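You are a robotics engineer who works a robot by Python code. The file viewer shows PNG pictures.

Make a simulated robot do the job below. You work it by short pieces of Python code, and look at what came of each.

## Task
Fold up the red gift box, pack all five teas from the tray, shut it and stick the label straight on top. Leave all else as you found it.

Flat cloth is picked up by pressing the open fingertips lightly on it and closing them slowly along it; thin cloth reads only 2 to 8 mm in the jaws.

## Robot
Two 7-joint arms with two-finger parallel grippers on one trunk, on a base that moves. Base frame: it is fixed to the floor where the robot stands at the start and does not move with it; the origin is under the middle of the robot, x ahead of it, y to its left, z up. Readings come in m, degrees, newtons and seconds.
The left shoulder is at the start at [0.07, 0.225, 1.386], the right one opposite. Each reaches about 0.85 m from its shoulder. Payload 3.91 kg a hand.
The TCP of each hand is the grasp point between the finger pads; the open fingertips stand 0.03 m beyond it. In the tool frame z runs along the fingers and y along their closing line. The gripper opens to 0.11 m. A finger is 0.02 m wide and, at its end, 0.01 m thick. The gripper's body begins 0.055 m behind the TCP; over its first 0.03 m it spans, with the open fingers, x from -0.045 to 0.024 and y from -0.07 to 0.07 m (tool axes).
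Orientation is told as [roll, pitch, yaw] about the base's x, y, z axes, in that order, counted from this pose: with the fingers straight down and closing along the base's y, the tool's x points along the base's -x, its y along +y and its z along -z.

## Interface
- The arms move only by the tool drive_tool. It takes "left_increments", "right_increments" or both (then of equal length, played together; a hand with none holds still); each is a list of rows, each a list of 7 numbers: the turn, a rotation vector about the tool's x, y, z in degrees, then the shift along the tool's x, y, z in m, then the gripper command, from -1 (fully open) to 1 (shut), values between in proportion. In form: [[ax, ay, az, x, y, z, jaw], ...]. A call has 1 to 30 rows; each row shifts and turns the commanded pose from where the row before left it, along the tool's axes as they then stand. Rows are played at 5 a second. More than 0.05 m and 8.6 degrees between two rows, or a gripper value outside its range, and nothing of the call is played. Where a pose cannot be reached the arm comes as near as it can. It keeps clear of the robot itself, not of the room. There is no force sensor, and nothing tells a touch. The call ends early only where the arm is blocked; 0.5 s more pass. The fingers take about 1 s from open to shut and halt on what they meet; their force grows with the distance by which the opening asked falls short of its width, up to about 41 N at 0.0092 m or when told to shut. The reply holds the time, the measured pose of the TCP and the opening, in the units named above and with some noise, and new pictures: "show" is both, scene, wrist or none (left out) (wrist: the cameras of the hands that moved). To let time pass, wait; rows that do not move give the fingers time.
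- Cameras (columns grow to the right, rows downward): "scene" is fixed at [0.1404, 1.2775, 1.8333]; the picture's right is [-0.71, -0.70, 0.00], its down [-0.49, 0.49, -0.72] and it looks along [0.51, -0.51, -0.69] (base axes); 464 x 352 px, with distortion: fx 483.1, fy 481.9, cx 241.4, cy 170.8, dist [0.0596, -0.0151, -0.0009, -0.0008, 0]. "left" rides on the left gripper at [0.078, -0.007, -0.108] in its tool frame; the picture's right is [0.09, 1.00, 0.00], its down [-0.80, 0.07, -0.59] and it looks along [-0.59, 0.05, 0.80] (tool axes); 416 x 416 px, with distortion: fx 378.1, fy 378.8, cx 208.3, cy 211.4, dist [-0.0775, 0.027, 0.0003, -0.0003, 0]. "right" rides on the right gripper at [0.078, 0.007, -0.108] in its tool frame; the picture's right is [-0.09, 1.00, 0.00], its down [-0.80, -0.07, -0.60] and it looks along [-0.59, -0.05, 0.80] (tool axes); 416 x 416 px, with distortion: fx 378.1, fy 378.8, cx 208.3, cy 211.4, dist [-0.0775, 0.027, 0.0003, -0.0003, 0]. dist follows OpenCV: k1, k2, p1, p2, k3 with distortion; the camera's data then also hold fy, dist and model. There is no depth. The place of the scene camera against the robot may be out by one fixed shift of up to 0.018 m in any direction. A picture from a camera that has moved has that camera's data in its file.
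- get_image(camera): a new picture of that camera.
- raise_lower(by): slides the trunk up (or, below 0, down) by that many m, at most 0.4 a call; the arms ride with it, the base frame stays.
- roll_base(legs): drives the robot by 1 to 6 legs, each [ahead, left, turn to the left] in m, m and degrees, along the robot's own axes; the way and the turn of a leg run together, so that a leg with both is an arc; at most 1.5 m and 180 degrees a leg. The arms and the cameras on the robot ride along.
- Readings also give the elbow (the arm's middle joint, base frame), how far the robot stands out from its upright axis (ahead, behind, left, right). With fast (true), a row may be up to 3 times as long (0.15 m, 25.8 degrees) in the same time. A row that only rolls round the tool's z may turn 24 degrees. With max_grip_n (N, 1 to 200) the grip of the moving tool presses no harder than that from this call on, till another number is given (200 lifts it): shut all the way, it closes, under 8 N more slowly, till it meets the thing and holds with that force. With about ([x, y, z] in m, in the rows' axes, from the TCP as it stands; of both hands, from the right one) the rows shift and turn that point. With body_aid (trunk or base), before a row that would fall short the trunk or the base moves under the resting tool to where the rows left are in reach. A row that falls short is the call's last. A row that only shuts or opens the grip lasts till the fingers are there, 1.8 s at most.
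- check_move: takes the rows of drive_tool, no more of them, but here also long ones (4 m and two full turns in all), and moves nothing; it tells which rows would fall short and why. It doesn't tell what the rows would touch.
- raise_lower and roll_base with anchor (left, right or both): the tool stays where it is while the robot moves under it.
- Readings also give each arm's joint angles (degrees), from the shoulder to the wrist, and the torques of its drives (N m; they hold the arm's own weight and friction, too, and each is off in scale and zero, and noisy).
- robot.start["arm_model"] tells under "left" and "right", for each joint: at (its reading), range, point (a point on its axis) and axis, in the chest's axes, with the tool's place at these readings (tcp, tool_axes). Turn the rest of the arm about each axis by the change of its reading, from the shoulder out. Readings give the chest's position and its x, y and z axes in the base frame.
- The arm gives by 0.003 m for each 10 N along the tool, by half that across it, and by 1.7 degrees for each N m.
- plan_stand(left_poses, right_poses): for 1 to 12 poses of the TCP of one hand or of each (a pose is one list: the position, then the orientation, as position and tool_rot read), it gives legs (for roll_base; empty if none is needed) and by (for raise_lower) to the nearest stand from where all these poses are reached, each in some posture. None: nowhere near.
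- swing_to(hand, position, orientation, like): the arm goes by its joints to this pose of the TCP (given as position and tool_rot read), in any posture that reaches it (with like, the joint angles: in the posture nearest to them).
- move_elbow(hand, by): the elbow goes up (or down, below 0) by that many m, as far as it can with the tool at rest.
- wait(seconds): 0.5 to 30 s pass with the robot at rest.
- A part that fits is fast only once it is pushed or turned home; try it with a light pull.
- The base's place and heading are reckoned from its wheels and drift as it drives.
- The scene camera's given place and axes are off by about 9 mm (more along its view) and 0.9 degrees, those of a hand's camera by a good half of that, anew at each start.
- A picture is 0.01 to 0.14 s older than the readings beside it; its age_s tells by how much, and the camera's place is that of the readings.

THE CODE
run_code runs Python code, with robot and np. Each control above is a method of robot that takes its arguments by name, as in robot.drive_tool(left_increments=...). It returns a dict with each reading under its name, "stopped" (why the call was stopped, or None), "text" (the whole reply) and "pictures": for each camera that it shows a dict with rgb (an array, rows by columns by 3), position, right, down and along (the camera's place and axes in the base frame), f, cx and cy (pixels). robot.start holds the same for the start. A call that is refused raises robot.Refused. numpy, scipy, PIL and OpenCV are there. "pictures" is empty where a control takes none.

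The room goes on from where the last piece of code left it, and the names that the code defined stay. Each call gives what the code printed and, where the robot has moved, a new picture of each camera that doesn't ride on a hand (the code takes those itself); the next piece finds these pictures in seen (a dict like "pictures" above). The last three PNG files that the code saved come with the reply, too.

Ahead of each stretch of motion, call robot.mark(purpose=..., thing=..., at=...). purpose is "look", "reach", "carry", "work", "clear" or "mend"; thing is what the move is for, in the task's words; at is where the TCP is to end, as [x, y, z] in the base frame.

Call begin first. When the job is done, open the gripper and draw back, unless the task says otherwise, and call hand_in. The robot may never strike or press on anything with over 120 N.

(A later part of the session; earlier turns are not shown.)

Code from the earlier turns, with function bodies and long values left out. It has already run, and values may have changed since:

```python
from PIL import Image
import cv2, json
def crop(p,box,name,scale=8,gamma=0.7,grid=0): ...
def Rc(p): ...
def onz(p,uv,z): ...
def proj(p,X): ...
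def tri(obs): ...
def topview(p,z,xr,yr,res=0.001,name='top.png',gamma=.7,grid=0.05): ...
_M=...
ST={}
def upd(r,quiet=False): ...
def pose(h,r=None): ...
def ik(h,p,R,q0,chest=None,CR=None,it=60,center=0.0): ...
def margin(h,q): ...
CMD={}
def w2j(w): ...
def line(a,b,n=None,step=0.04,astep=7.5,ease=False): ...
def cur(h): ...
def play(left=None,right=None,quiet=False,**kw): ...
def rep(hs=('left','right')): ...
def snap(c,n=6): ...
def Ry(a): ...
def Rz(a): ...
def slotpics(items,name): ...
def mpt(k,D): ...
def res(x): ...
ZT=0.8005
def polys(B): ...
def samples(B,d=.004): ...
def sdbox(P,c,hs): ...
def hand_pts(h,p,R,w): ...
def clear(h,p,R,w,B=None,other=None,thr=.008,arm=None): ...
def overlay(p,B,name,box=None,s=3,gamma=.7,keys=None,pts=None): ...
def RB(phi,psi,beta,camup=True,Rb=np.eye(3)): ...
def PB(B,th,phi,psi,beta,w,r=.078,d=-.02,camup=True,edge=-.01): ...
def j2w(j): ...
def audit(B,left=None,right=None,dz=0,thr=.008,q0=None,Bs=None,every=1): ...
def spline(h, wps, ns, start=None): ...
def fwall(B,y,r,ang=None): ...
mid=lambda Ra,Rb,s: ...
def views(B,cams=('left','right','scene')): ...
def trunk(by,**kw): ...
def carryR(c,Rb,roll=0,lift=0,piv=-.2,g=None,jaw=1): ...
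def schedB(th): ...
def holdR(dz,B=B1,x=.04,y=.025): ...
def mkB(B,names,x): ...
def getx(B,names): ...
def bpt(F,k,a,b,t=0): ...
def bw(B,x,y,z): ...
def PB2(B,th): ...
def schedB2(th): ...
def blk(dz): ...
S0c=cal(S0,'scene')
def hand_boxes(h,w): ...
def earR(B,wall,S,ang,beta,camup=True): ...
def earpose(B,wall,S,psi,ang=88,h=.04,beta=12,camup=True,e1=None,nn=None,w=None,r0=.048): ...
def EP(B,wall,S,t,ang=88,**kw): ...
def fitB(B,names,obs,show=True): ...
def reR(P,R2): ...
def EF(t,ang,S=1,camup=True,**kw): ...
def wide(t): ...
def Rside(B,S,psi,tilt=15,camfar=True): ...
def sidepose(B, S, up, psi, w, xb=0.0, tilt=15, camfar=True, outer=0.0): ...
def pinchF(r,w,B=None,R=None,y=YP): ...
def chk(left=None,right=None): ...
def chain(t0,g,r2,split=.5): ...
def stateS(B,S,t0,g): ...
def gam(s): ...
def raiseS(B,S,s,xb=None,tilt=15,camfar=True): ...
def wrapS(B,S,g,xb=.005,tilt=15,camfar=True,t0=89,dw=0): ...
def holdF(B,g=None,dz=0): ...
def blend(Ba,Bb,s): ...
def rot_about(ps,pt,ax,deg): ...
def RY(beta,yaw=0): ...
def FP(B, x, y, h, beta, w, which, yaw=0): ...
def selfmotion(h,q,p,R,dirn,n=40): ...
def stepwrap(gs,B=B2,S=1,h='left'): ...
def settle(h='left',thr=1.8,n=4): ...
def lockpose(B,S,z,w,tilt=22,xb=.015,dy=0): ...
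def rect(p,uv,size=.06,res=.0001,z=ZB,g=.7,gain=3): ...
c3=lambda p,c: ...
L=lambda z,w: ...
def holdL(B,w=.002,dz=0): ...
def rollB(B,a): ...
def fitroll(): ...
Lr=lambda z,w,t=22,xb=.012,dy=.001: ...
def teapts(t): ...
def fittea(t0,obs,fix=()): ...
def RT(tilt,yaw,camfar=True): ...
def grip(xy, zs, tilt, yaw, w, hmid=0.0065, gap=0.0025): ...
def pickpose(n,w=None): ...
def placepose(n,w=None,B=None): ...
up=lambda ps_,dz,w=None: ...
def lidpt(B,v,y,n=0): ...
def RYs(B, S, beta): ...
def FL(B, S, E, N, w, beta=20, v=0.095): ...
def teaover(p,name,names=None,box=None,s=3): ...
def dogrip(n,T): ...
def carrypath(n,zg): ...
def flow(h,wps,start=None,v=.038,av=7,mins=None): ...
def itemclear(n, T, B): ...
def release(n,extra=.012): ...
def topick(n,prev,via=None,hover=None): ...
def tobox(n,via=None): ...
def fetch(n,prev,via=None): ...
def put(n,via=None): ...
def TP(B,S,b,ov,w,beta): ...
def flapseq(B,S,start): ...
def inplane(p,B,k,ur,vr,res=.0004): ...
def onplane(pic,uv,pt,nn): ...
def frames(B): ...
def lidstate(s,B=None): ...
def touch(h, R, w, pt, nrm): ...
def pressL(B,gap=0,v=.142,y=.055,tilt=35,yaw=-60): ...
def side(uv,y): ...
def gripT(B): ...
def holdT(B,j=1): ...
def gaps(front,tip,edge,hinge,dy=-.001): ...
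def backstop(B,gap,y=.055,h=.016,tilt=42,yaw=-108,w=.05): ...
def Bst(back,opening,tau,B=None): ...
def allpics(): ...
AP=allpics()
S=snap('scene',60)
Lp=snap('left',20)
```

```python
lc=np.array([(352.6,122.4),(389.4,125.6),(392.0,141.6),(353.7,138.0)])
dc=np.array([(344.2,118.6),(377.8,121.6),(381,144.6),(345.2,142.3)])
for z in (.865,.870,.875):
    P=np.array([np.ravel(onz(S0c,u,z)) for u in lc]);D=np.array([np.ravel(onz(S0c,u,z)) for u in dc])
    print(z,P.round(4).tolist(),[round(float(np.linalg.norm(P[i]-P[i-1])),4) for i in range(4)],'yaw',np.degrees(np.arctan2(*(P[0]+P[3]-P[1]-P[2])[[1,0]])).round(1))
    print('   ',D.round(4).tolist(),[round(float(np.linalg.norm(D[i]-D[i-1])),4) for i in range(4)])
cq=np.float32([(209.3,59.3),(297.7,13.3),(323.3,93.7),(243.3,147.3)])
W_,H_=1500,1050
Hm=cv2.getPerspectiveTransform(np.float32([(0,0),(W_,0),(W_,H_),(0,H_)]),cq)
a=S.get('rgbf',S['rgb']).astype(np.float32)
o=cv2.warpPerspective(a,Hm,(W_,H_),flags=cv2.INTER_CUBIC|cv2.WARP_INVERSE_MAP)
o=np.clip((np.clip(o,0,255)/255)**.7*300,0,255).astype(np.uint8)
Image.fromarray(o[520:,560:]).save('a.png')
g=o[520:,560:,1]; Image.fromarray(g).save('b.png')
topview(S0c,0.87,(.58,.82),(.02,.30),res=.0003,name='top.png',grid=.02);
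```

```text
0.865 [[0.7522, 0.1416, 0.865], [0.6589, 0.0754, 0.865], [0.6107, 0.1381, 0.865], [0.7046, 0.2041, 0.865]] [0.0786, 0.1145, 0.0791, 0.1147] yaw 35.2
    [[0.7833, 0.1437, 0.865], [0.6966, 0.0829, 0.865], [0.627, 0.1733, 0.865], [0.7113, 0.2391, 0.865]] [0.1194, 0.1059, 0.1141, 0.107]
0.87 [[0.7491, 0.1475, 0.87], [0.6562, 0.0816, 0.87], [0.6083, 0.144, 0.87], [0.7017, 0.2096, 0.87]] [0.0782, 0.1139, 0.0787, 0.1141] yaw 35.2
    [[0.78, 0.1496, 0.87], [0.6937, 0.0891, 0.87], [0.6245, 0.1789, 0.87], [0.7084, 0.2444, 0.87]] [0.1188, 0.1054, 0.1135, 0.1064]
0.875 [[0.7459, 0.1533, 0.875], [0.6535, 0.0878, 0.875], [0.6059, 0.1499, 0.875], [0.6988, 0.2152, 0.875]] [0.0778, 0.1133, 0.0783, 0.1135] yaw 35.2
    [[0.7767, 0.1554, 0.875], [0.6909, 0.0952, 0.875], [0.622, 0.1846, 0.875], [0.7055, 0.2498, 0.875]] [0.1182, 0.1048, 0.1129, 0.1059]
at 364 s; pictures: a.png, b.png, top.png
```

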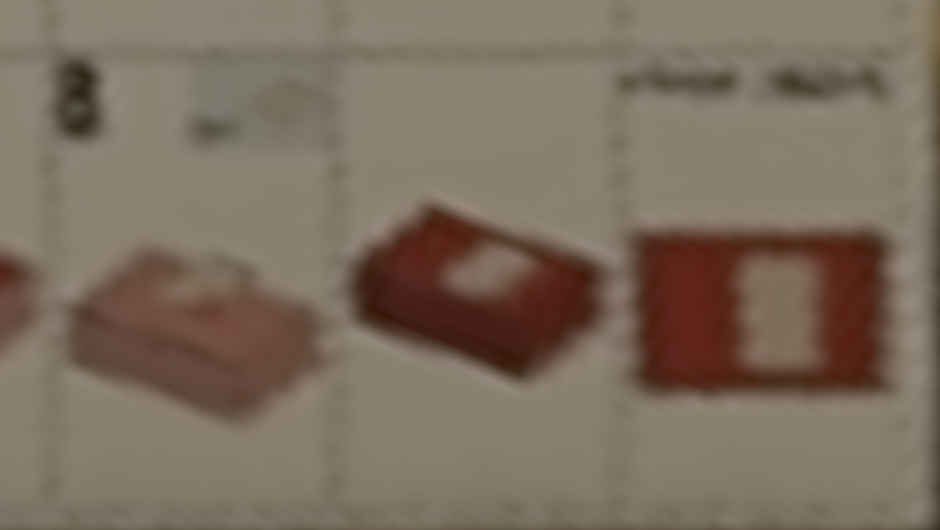

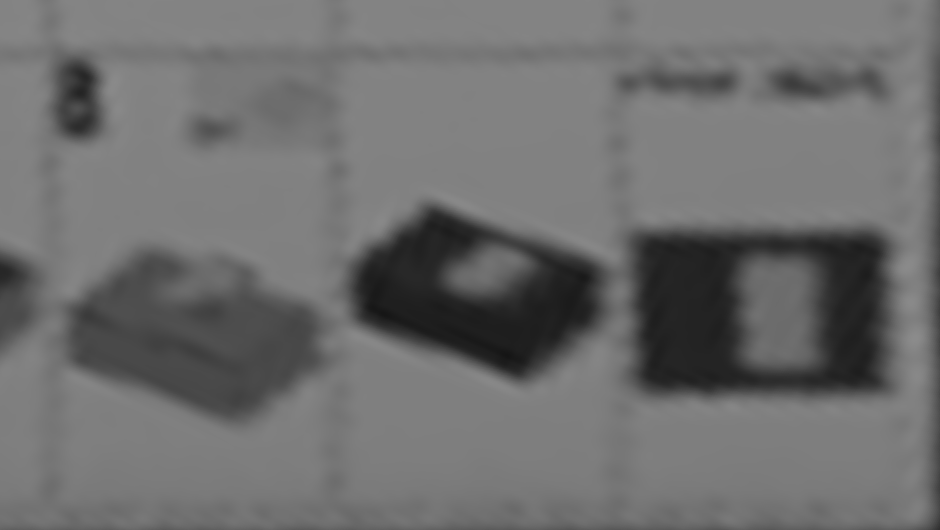

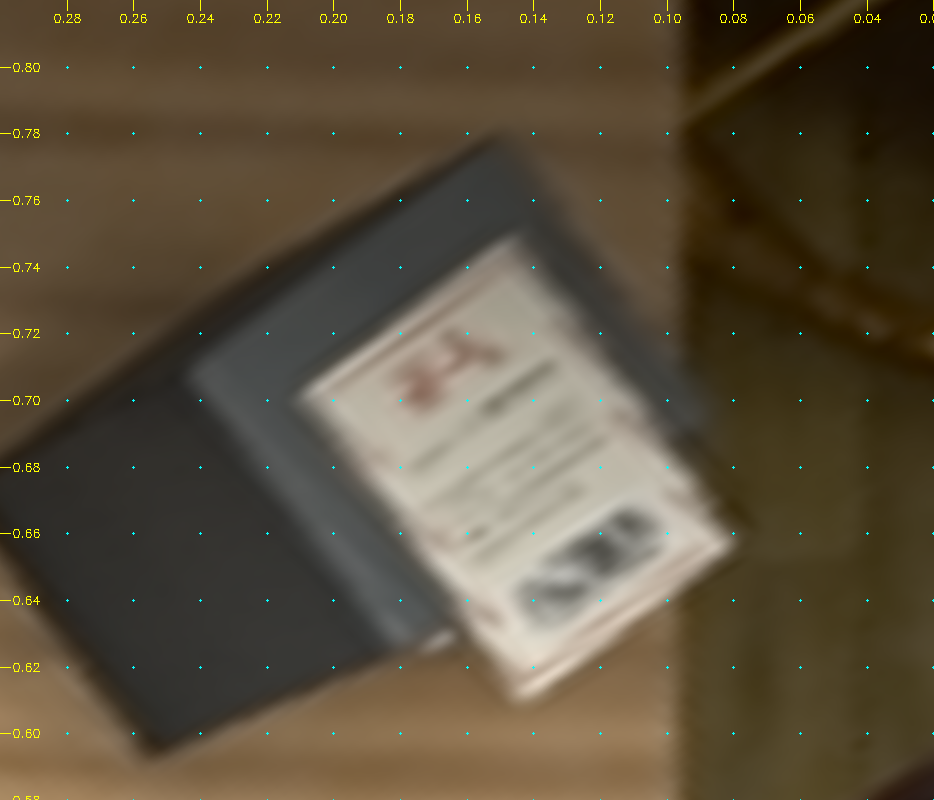

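```python
print(_M['right']['rg'],_M['left']['rg'])
def RH(head,tilt,camleft=True):
    # horizontal hand, closing line upright; camera to the left or right of the fingers
    t=np.radians(tilt);z=np.array([np.cos(t),0,-np.sin(t)]);x=np.array([0,1.,0])*(1 if camleft else -1)
    return Rz(head)@np.c_[x,np.cross(z,x),z]
```

```text
[[ -66.  170.]
 [ -23.  147.]
 [-147.  147.]
 [   2.  144.]
 [ -84.   84.]
 [-115.  115.]
 [-172.  172.]] [[ -66.  170.]
 [ -23.  147.]
 [-147.  147.]
 [   2.  144.]
 [ -84.   84.]
 [-115.  115.]
 [-172.  172.]]
at 364 s; pictures: none, as the robot has not moved
```

```python
E0=np.array([.6323,.1128,.870]);hd0=35.2
def gripLab(E,head,tilt,ov=.02,camleft=False,w=.0):
    R=RH(head,tilt,camleft);return (E+R[:,2]*(ov-.03),R,w2j(w))
pick=gripLab(E0,hd0,8);pre=(pick[0]-pick[1][:,2]*.07,pick[1],0)
E1=np.array([.676-.057,.683,.878+.02]);place=gripLab(E1,1,12)
def RCh(hd): return Rz(hd)
q_now=np.array(ST['right_joint angles'],float)
def chain(h,poses,q0,chest,CR):
    q=np.array(q0,float);out=[]
    for p,R,j in poses:
        q,e,pts=ik(h,np.array(p),R,q,chest,CR,it=20,center=.05);out.append((q,e,pts))
    return out
c0=np.array(ST['chest position']);CR0=np.array(ST['chest axes']).T
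res=[]
for bx in (.10,.05,0.):
  for by in (.50,.42,.34):
    for dz in (.06,.12):
        ch=np.array([bx,by,c0[2]+dz]);st=(CMD['right'][0]+ch-c0,CMD['right'][1],0)
        T1=line(st,(pre[0]+[0,0,.03],pre[1],0),n=16)+line((pre[0]+[0,0,.03],pre[1],0),pick,n=3)
        T2=line(up(pick,.08),up(place,.06),n=16)+[place]
        o=chain('right',T1+T2,q_now,ch,CR0)
        print(bx,by,dz,'e%.3f'%max(x[1] for x in o),'m%.0f'%min(margin('right',x[0]) for x in o),o[18][0].round().astype(int),o[18][2][3].round(2),o[-1][0].round().astype(int),o[-1][2][3].round(2))
```

```text
0.1 0.5 0.06 e0.008 m1 [  0  69 -41  80  21  37 -25] [ 0.19 -0.    1.12] [ 19 -22 -72  56  69 -20 -79] [0.26 0.4  0.98]
0.1 0.5 0.12 e0.050 m1 [  3  58 -40  68  14  44 -33] [0.2  0.02 1.13] [ 20 -22 -73  39  67 -16 -66] [0.26 0.4  1.04]
0.1 0.42 0.06 e0.150 m1 [  1  67 -42  90  19  27 -32] [ 0.19 -0.08  1.11] [  41  -22 -110   33   60  -62  -39] [0.34 0.33 1.03]
0.1 0.42 0.12 e0.201 m1 [  2  57 -42  79  14  33 -38] [ 0.19 -0.05  1.12] [  40  -22 -122   27   45  -66  -16] [0.33 0.32 1.08]
0.1 0.34 0.06 e0.290 m1 [  2  61 -44  97  16  17 -39] [ 0.19 -0.14  1.08] [  53  -22 -121   31   15  -78    8] [0.38 0.24 1.06]
0.1 0.34 0.12 e0.363 m1 [  2  52 -44  85  13  24 -45] [ 0.2  -0.11  1.1 ] [  45  -22 -127   27   22  -76    4] [0.34 0.24 1.08]
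0.05 0.5 0.06 e0.013 m1 [ 10  62 -38  72   6  39 -32] [0.17 0.01 1.09] [ 29 -22 -75  46  64 -28 -67] [0.25 0.41 1.  ]
0.05 0.5 0.12 e0.079 m1 [ 13  52 -39  58   1  46 -40] [0.18 0.04 1.11] [ 30 -22 -81  27  61 -26 -51] [0.26 0.41 1.06]
0.05 0.42 0.06 e0.139 m1 [  8  59 -39  82   7  28 -36] [ 0.16 -0.06  1.08] [  51  -22 -114   31   34  -67  -11] [0.32 0.33 1.06]
0.05 0.42 0.12 e0.202 m1 [ 10  50 -39  70   4  35 -43] [ 0.17 -0.03  1.1 ] [  39  -22 -115    9   37  -54  -11] [0.29 0.33 1.08]
0.05 0.34 0.06 e0.337 m1 [  9  54 -41  89   6  18 -42] [ 0.17 -0.12  1.05] [  54  -22 -118   27   14  -72    7] [0.33 0.24 1.06]
0.05 0.34 0.12 e0.392 m1 [  9  45 -41  77   5  25 -47] [ 0.17 -0.09  1.08] [  42  -22 -125   10   20  -65    4] [0.29 0.24 1.08]
0.0 0.5 0.06 e0.031 m1 [ 22  54 -39  60  -6  41 -39] [0.16 0.04 1.07] [ 40 -22 -82  34  55 -36 -50] [0.24 0.41 1.03]
0.0 0.5 0.12 e0.120 m1 [ 26  45 -43  43  -8  49 -46] [0.18 0.07 1.1 ] [ 35 -22 -61  10  54  -9 -55] [0.22 0.4  1.07]
0.0 0.42 0.06 e0.244 m1 [ 18  52 -38  72  -4  30 -41] [ 0.15 -0.03  1.05] [  49  -22 -103   27   41  -57  -23] [0.27 0.33 1.05]
0.0 0.42 0.12 e0.295 m1 [ 20  43 -40  58  -5  37 -48] [ 0.16 -0.    1.09] [  42  -22 -122    3   16  -51   10] [0.25 0.32 1.09]
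0.0 0.34 0.06 e0.418 m1 [ 17  47 -39  79  -2  20 -45] [ 0.15 -0.09  1.03] [  47  -22 -108    3   29  -55  -12] [0.27 0.25 1.05]
0.0 0.34 0.12 e0.352 m1 [ 18  39 -40  66  -3  27 -50] [ 0.16 -0.06  1.07] [  47  -22 -127    3    1  -59   23] [0.28 0.24 1.12]
at 364 s; pictures: none, as the robot has not moved
```

```python
def evalstand(bx,by,hd,dz,pick,place,pre,show=True):
    ch=np.array([bx,by,c0[2]+dz]);Rb=Rz(hd-.9);CR=Rb@CR0
    st=(ch+Rb@(CMD['right'][0]-c0),Rb@CMD['right'][1],0)
    T1=line(st,up(pre,.03),n=16)+line(up(pre,.03),pick,n=3)
    T2=line(up(pick,.08),up(place,.06),n=16)+[place]
    o=chain('right',T1+T2,q_now,ch,CR)
    e=max(x[1] for x in o);m=min(margin('right',x[0]) for x in o)
    if show or (e<2e-3 and m>8): print(bx,by,hd,dz,'e%.3f'%e,'m%.0f'%m,o[18][0].round().astype(int),o[18][2][3].round(2),o[-1][0].round().astype(int),o[-1][2][3].round(2))
    return o
for bx in (.15,.10,.05,0.):
  for by in (.68,.62,.56):
    for dz in (0,.06):
        evalstand(bx,by,.9,dz,pick,place,pre)
```

```text
0.15 0.68 0.9 0 e0.000 m7 [ -5  75 -35  56  39  61   1] [0.23 0.17 1.09] [  -4    5  -59  112   63  -19 -104] [0.21 0.44 0.88]
0.15 0.68 0.9 0.06 e0.000 m16 [  3  65 -37  45  27  69 -12] [0.25 0.19 1.1 ] [ -5   7 -59 103  60 -14 -94] [0.21 0.43 0.94]
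0.15 0.62 0.9 0 e0.000 m8 [ -3  83 -49  71  48  47   3] [0.23 0.1  1.12] [  -2   -5  -62  102   65  -15 -106] [0.22 0.44 0.88]
0.15 0.62 0.9 0.06 e0.000 m17 [ -5  71 -38  62  34  55 -10] [0.23 0.11 1.12] [ -3  -3 -61  93  62 -11 -96] [0.22 0.43 0.94]
0.15 0.56 0.9 0 e0.000 m5 [  0  87 -56  84  46  37  -4] [0.24 0.03 1.14] [   1  -14  -65   90   68  -13 -105] [0.23 0.43 0.89]
0.15 0.56 0.9 0.06 e0.000 m9 [ -7  75 -44  75  37  44 -13] [0.23 0.05 1.14] [  1 -13 -64  81  65  -9 -95] [0.23 0.42 0.95]
0.1 0.68 0.9 0 e0.000 m15 [ 13  71 -42  50  20  64 -11] [0.21 0.17 1.07] [  7   7 -60 105  62 -26 -97] [0.22 0.43 0.88]
0.1 0.68 0.9 0.06 e0.000 m22 [ 21  60 -46  35  11  71 -22] [0.24 0.2  1.09] [  5   8 -59  96  58 -20 -88] [0.2  0.43 0.94]
0.1 0.62 0.9 0 e0.000 m14 [  3  76 -40  67  26  51 -10] [0.19 0.1  1.09] [  9  -3 -62  95  65 -23 -99] [0.23 0.43 0.88]
0.1 0.62 0.9 0.06 e0.000 m19 [  8  66 -40  56  18  57 -20] [0.21 0.12 1.1 ] [  7  -2 -62  86  62 -18 -89] [0.22 0.42 0.94]
0.1 0.56 0.9 0 e0.000 m8 [  0  79 -42  79  28  41 -12] [0.19 0.04 1.11] [ 13 -13 -66  83  69 -22 -97] [0.24 0.42 0.9 ]
0.1 0.56 0.9 0.06 e0.000 m10 [  2  69 -40  70  21  47 -21] [0.19 0.06 1.12] [ 11 -12 -65  74  65 -16 -88] [0.23 0.42 0.96]
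0.05 0.68 0.9 0 e0.000 m18 [ 32  64 -52  38   4  67 -22] [0.21 0.19 1.06] [ 20  10 -64  97  61 -35 -85] [0.23 0.42 0.9 ]
0.05 0.68 0.9 0.06 e0.012 m10 [ 41  49 -58  12   0  78 -30] [0.29 0.26 1.08] [ 14   8 -60  88  56 -25 -80] [0.2  0.43 0.95]
0.05 0.62 0.9 0 e0.000 m15 [ 18  69 -41  58   6  54 -22] [0.18 0.12 1.07] [ 22   0 -66  87  65 -33 -87] [0.24 0.41 0.9 ]
0.05 0.62 0.9 0.06 e0.000 m21 [ 23  59 -45  44   2  60 -31] [0.2  0.14 1.09] [ 17  -2 -63  78  59 -24 -81] [0.22 0.42 0.95]
0.05 0.56 0.9 0 e0.000 m11 [ 10  71 -37  72   9  44 -23] [0.16 0.05 1.07] [ 26 -10 -70  74  67 -32 -85] [0.25 0.41 0.92]
0.05 0.56 0.9 0.06 e0.000 m11 [ 14  62 -40  61   4  49 -31] [0.18 0.08 1.09] [ 22 -12 -68  65  62 -24 -78] [0.23 0.42 0.97]
0.0 0.68 0.9 0 e0.016 m11 [ 51  50 -66  13   0  75 -24] [0.26 0.26 1.05] [ 35  14 -73  88  57 -44 -67] [0.24 0.4  0.94]
0.0 0.68 0.9 0.06 e1.445 m1 [ 51  43 -66   3   0  78 -29] [0.22 0.23 1.1 ] [ 169   29  -52    3  -75   -5 -171] [0.11 0.29 1.49]
0.0 0.62 0.9 0 e0.000 m22 [ 36  60 -49  44  -8  57 -32] [0.18 0.14 1.05] [ 33   2 -71  78  59 -40 -73] [0.24 0.41 0.93]
0.0 0.62 0.9 0.06 e0.000 m19 [ 42  48 -57  21  -7  67 -36] [0.23 0.18 1.09] [ 26  -2 -65  69  55 -28 -71] [0.21 0.43 0.97]
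0.0 0.56 0.9 0 e0.000 m14 [ 25  62 -40  60  -6  46 -32] [0.15 0.07 1.05] [ 37  -9 -75  65  61 -41 -69] [0.25 0.4  0.95]
0.0 0.56 0.9 0.06 e0.000 m10 [ 29  54 -44  47  -8  52 -39] [0.18 0.1  1.08] [ 31 -13 -70  55  57 -28 -67] [0.22 0.42 0.99]
at 364 s; pictures: none, as the robot has not moved
```

```python
robot.mark(purpose='clear',thing='red gift box lid',at=(CMD['left'][0]+[0,0,.06]).tolist())
trunk(.06)
V=views(None)
```

```text
None [0.0005 0.0004 0.0587]
t365.2 left [0.6215 0.7697 0.9633] [-0.2, -41.5, -84.6] w 0.004 err mm [1.6 0.9 2.3] deg [0.5 0.2 0.3] q [80, 77, -94, 126, -46, 15, 55]
t365.2 right [0.6027 0.5226 0.964 ] [-88.9, 75.9, -178.4] w 0.0073 err mm [-0.8  1.3  0.9] deg [-0.3  0.1  0.2] q [20, 71, -57, 113, -15, 49, -127]
at 365 s; pictures: scene, l.png, r.png, s.png
```

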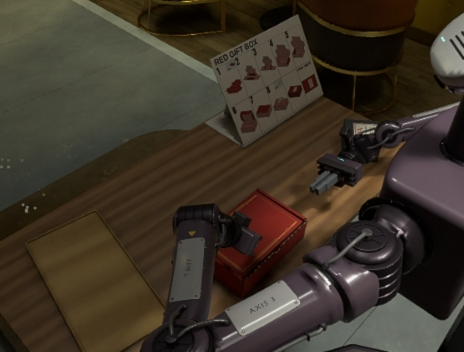

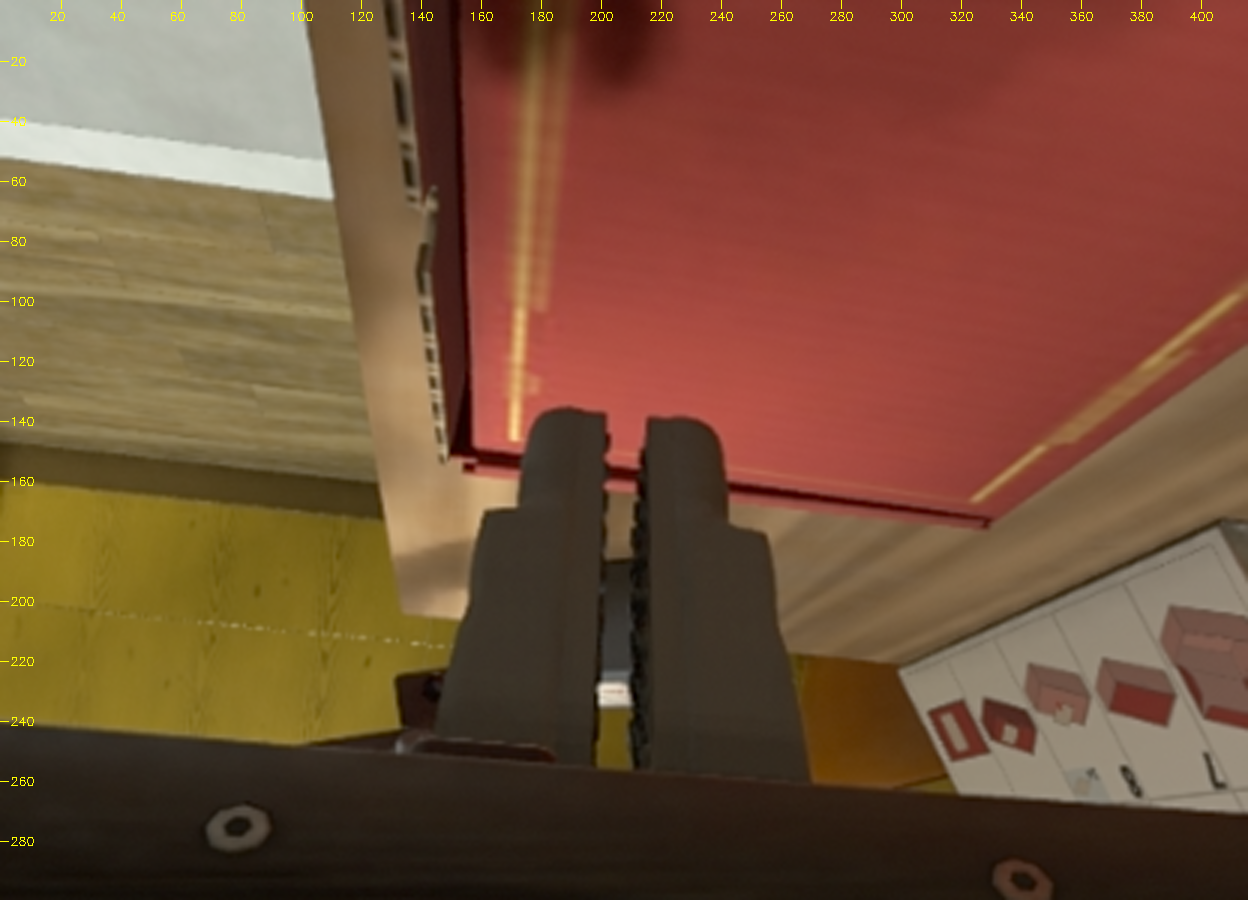

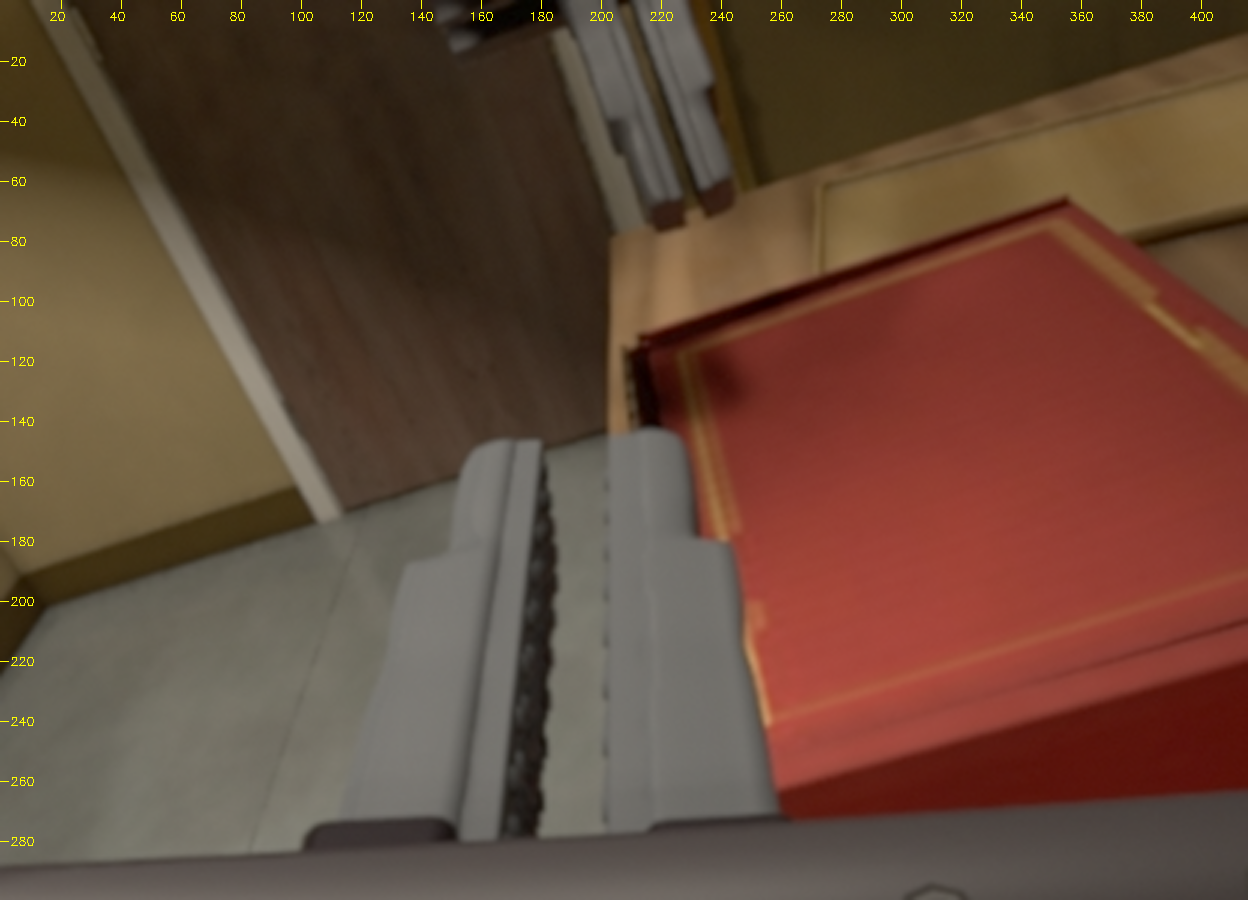

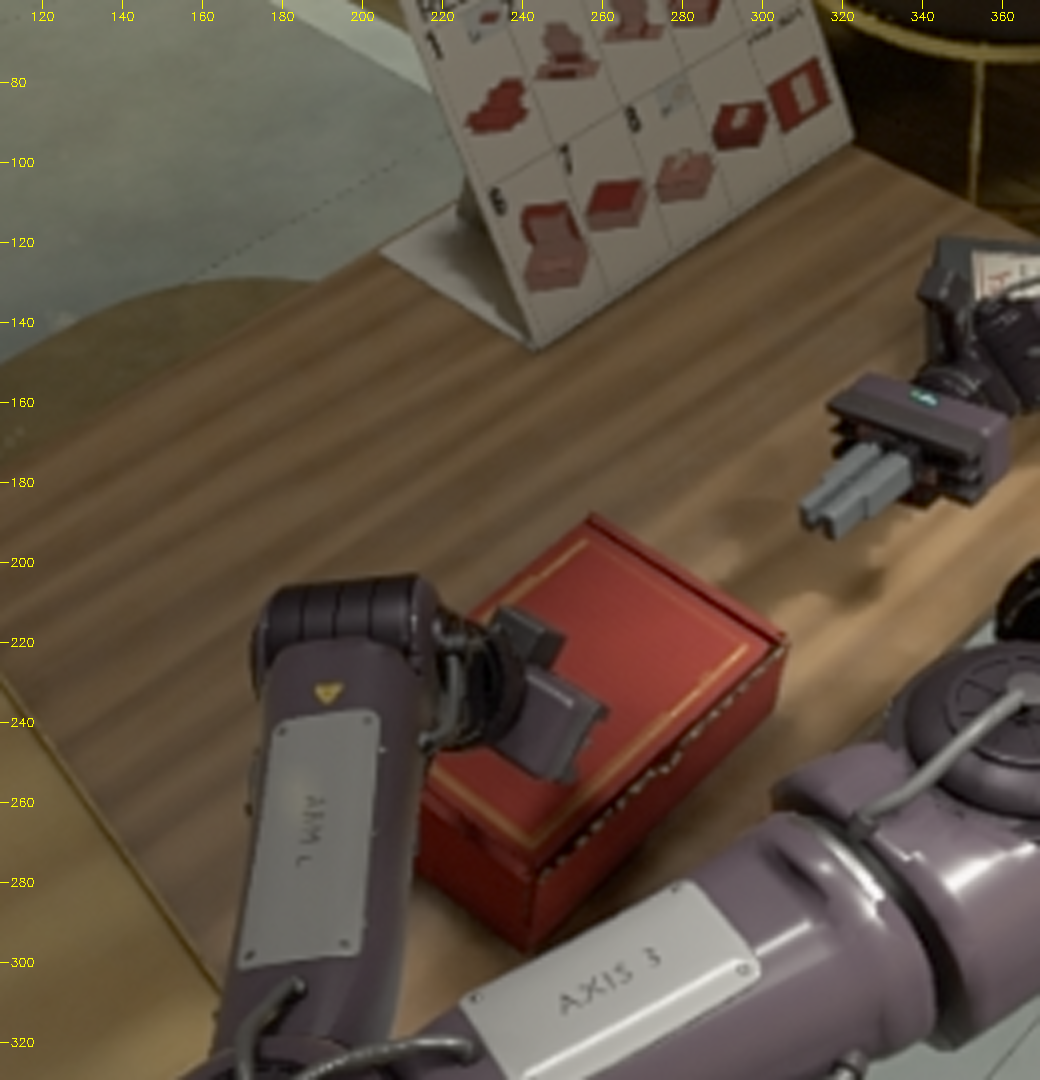

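```python
def base(legs,**kw):
    c_0=np.array(ST['chest position']);C0=np.array(ST['chest axes']).T
    r=upd(robot.roll_base(legs=legs,**kw),True)
    c_1=np.array(ST['chest position']);C1=np.array(ST['chest axes']).T;D=C1@C0.T
    for h in CMD:
        if kw.get('anchor') not in(h,'both'): CMD[h]=(c_1+D@(CMD[h][0]-c_0),D@CMD[h][1])
    print(r['stopped'],ST['robot x, y, heading']);rep();return r
robot.mark(purpose='reach',thing='label',at=(CMD['right'][0]+[-.17,0,0]).tolist())
base([[-.17,0,0]])
V=views(None)
S=snap('scene',20);crop(S,(180,170,320,310),'s.png',7,gamma=.7,grid=10)
```

```text
None [0.0794, 0.6186, 0.7]
t367.3 left [0.4547 0.7659 0.963 ] [-0.1, -41.5, -84.6] w 0.004 err mm [ 0.4 -0.2  0.5] deg [0.5 0.1 0.4] q [80, 77, -94, 126, -46, 15, 55]
t367.3 right [0.4372 0.5189 0.9636] [-90.2, 76.1, -179.9] w 0.0073 err mm [-0.5  0.3 -1. ] deg [ 0.  -0.1  0. ] q [19, 71, -57, 113, -15, 50, -127]
at 367 s; pictures: scene, l.png, r.png, s.png
```

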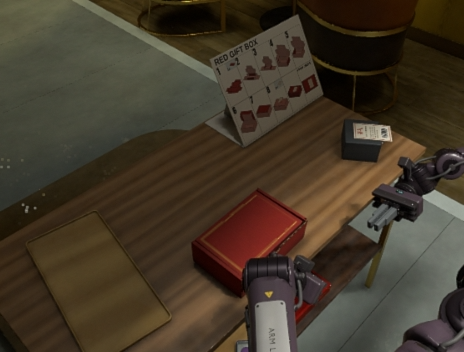

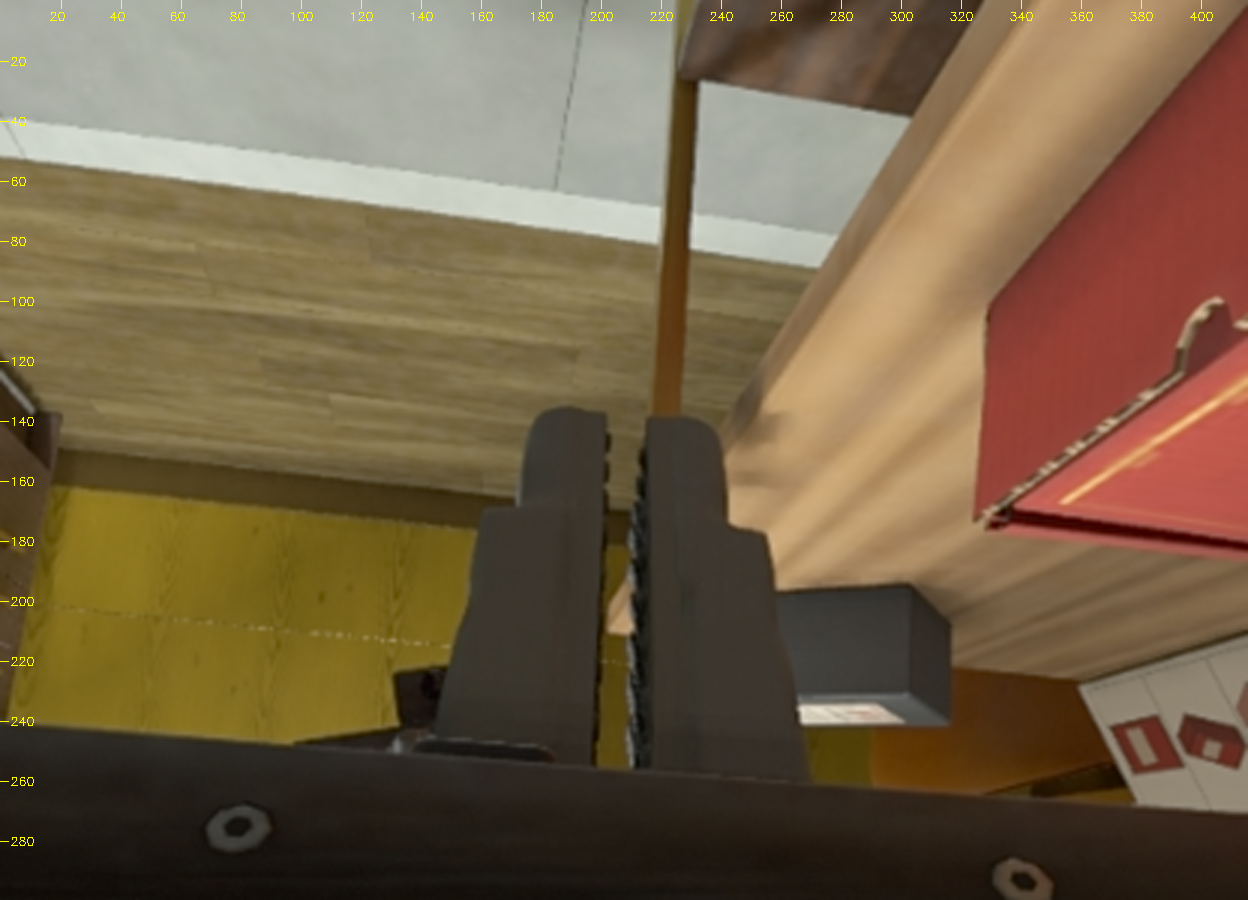

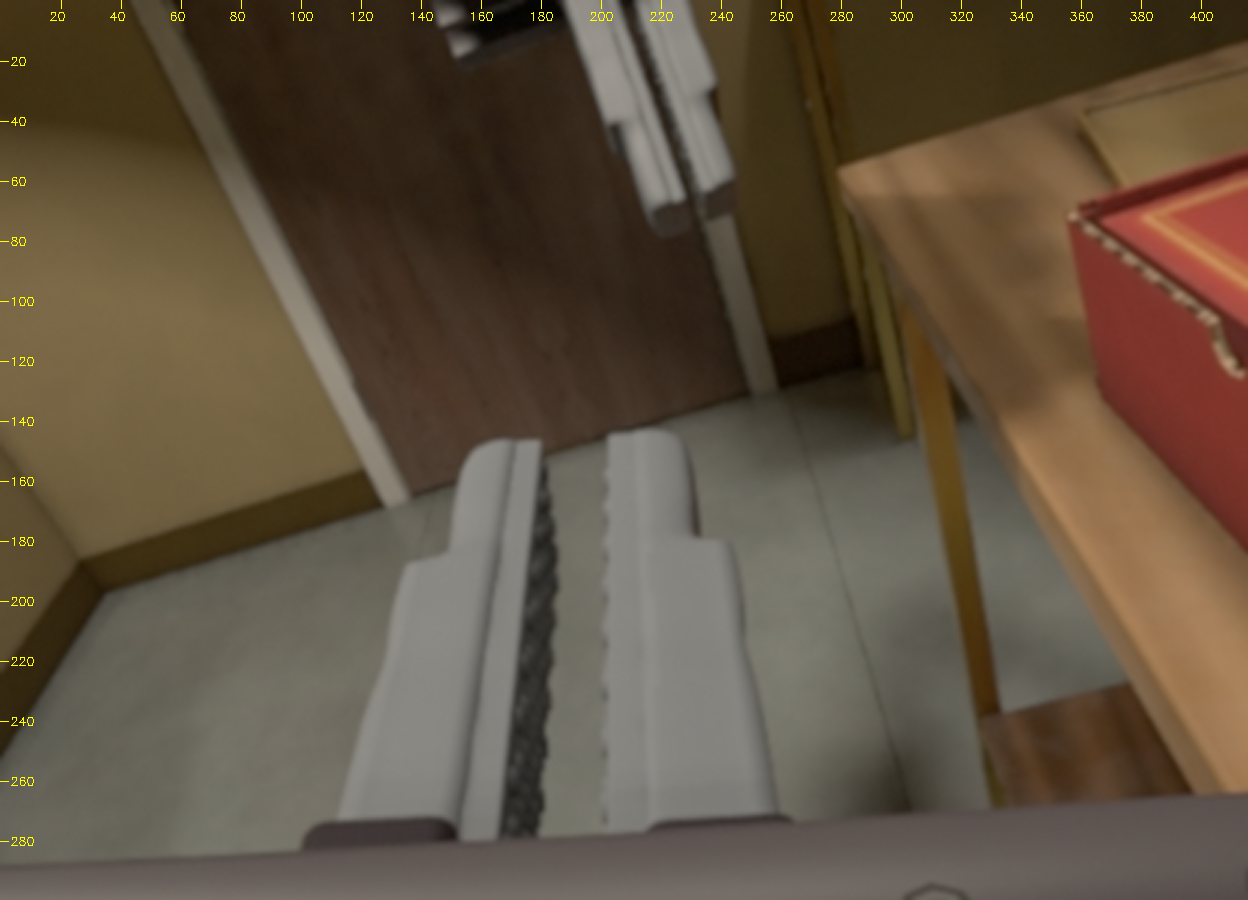

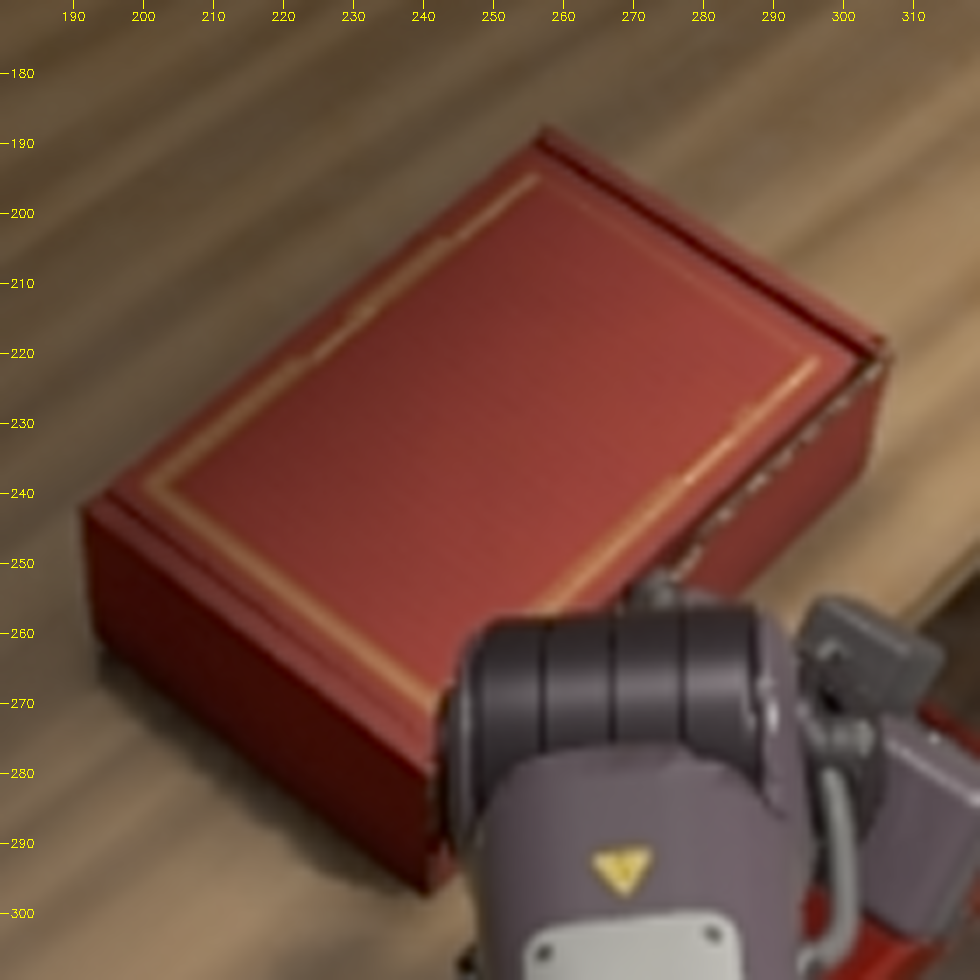

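```python
G=np.array([np.ravel(onz(S,np.array(u),.877)) for u in [(256.5,194.5),(296,220.8),(243.5,272),(200.7,239)]])
print(G.round(4),G.mean(0).round(4),[ (round(float(np.linalg.norm(G[i]-G[i-1])),4),round(float(np.degrees(np.arctan2(*(G[i]-G[i-1])[[1,0]]))),1)) for i in range(4)])
Lp=snap('left',12);Ld=Lp
crop(Lp,(255,185,330,250),'a.png',14,gamma=.8,grid=5)
for ul,us in (((303,230.3),(345.2,142.3)),((316.5,241),(344.2,118.6)),((303,194),(341.6,158.3)),((292,234.5),(353.7,138)),((301.5,240.5),(352.6,122.4))):
    X,e=tri([(Lp,np.array(ul)),(S,np.array(us))]);print(X.round(4),np.round(e,4))
crop(S,(330,108,410,178),'b.png',12,gamma=.8,grid=10)
```

```text
[[0.7487 0.5978 0.877 ]
 [0.6123 0.5955 0.877 ]
 [0.6007 0.8014 0.877 ]
 [0.7445 0.8054 0.877 ]] [0.6766 0.7    0.877 ] [(0.2076, -88.9), (0.1364, -179.1), (0.2062, 93.2), (0.1439, 1.6)]
[0.7062 0.2512 0.8762] [0.0014 0.0014]
[0.7748 0.1607 0.8794] [0.0011 0.0011]
[0.7079 0.2488 0.8073] [0.0001 0.0001]
[0.6969 0.2214 0.8806] [0.0013 0.0013]
[0.7425 0.1603 0.881 ] [0.0004 0.0004]
at 367 s; pictures: a.png, b.png
```

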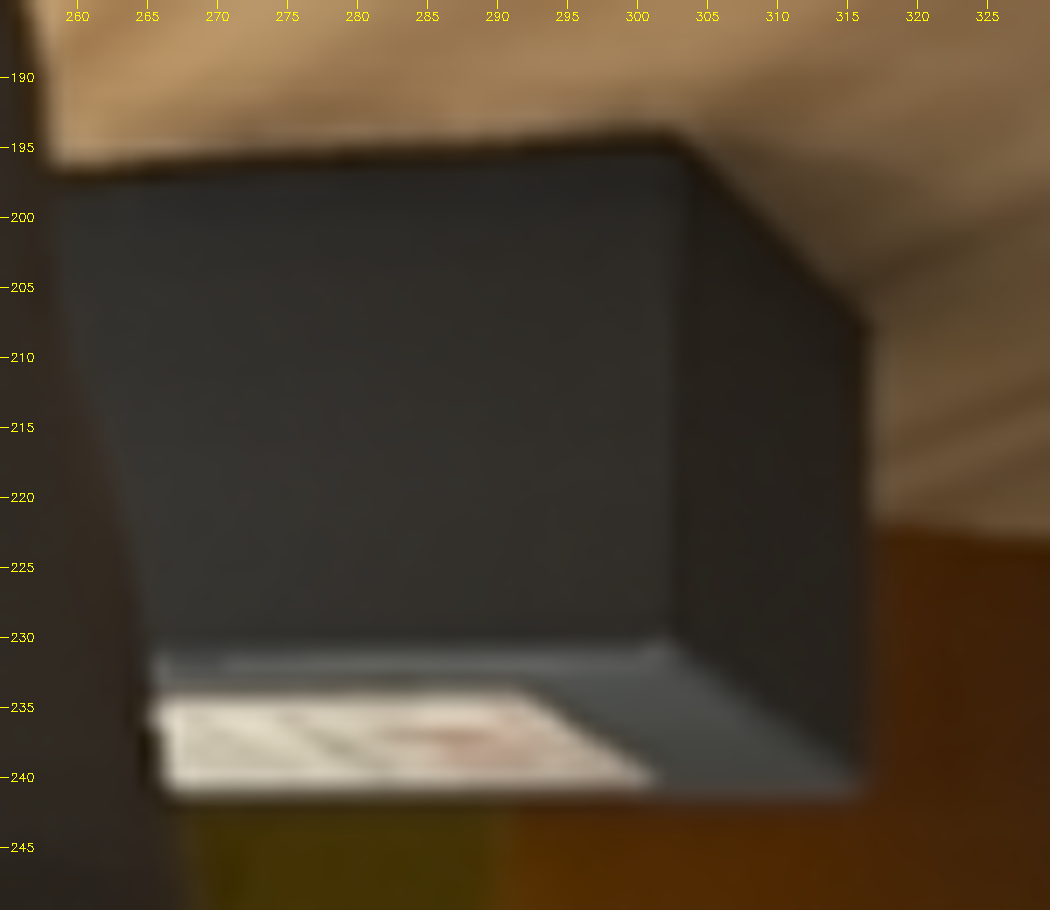

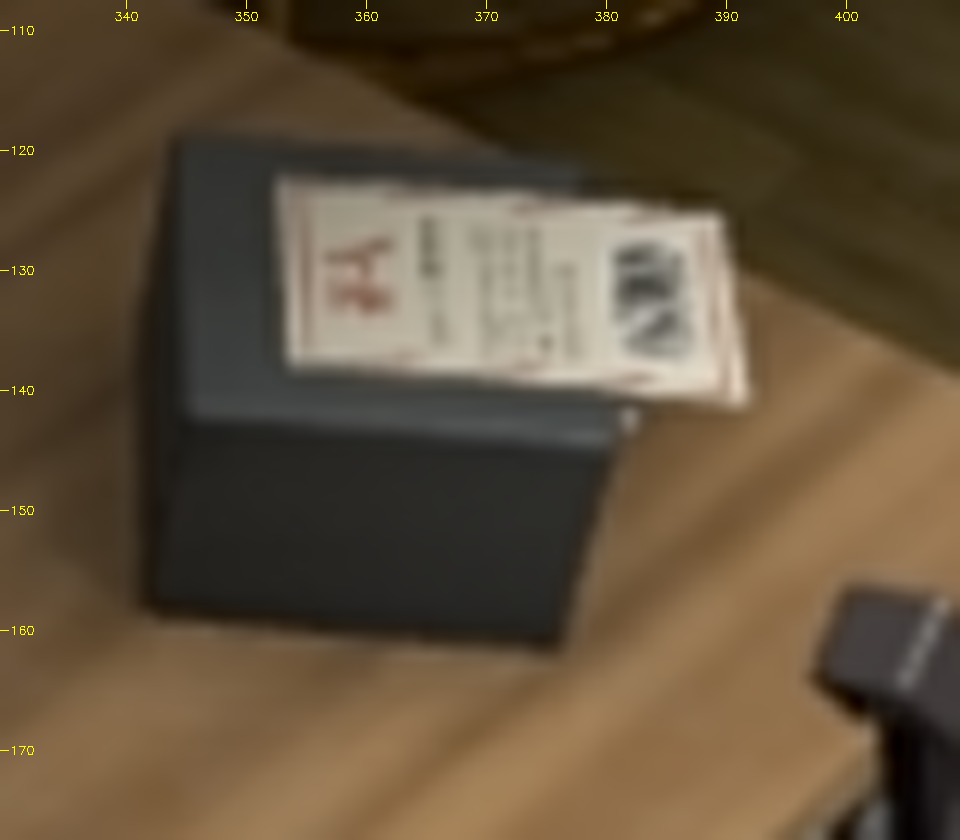

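```python
Lq=snap('left',40)
crop(Lq,(362,230,402,266),'a.png',24,gamma=.8,grid=5)
zl=.874
P=np.array([np.ravel(onz(S,u,zl)) for u in lc]);E0=(P[1]+P[2])/2;print(E0.round(4))
pick=gripLab(E0,hd0,7,w=.036);pre=(pick[0]-pick[1][:,2]*.06,pick[1],w2j(.036))
midR=mid(cur('right'),pre,.55) if False else None
T=flow('right',[pre],v=.036,av=6.5)
print(len(T),pre[0].round(4))
Bc=Bst(87,0,90)
print(audit(Bc,right=T,thr=.01))
chk(right=T)
```

```text
[0.6302 0.1175 0.874 ]
15 [0.5735 0.0775 0.8825]
{'right': array([ -2.75440846,  66.91143199, -27.54698331,  56.0355545 ,
        14.68098285,  62.24788635, -22.10165551])}
every row is in reach
at 367 s; pictures: scene, a.png
```

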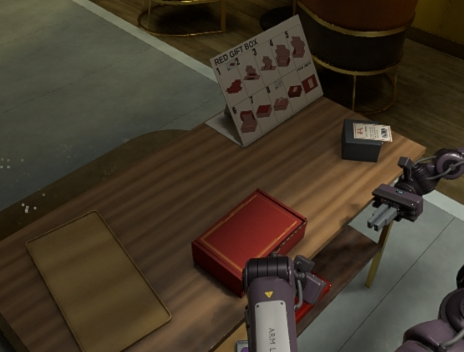

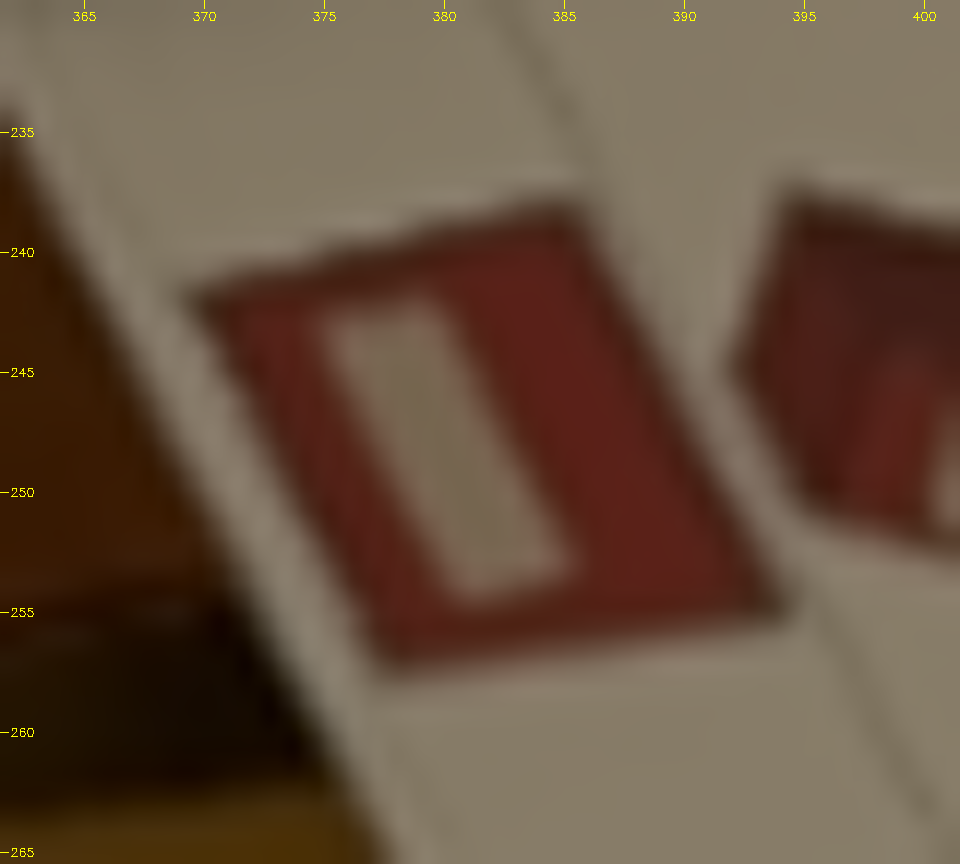

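```python
Hh=cv2.getPerspectiveTransform(np.float32([(369.2,241.6),(385.3,237.6),(394.7,255.3),(377.3,257.9)]),np.float32([(-.084,-.1255),(-.084,.1255),(.084,.1255),(.084,-.1255)]))
q_=cv2.perspectiveTransform(np.float32([[(374.5,242.8),(379.7,241.7),(385.7,253.7),(380.3,254.8)]]),Hh)[0];print(q_.round(4),q_.mean(0))
robot.mark(purpose='reach',thing='label',at=pick[0].tolist())
play(right=T)
def labpts(E,head,L=.114,W=.078):
    d=Rz(head)@[1,0,0];n=Rz(head)@[0,1,0];return np.array([E+n*W/2,E-n*W/2,E+d*L-n*W/2,E+d*L+n*W/2])
Ra=snap('right',8);overlay(Ra,None,'r.png',s=3,pts=labpts(E0,hd0))
S=snap('scene',12);overlay(S,None,'s.png',(320,95,464,200),7,pts=np.vstack([labpts(E0,hd0),pose('right')[0]+pose('right')[1][:,2]*.03]))
```

```text
[[-0.0609 -0.0562]
 [-0.0598  0.0242]
 [ 0.0578  0.0215]
 [ 0.0598 -0.06  ]] [-0.00075849 -0.01762435]
t371.3 right [0.5741 0.0779 0.8815] [-83.3, -0.1, 125.1] w 0.0366 err mm [ 0.6  0.4 -1. ] deg [ 0.3 -0.2 -0.1] q [-5, 66, -22, 56, 7, 63, -28]
at 371 s; pictures: scene, r.png, s.png
```

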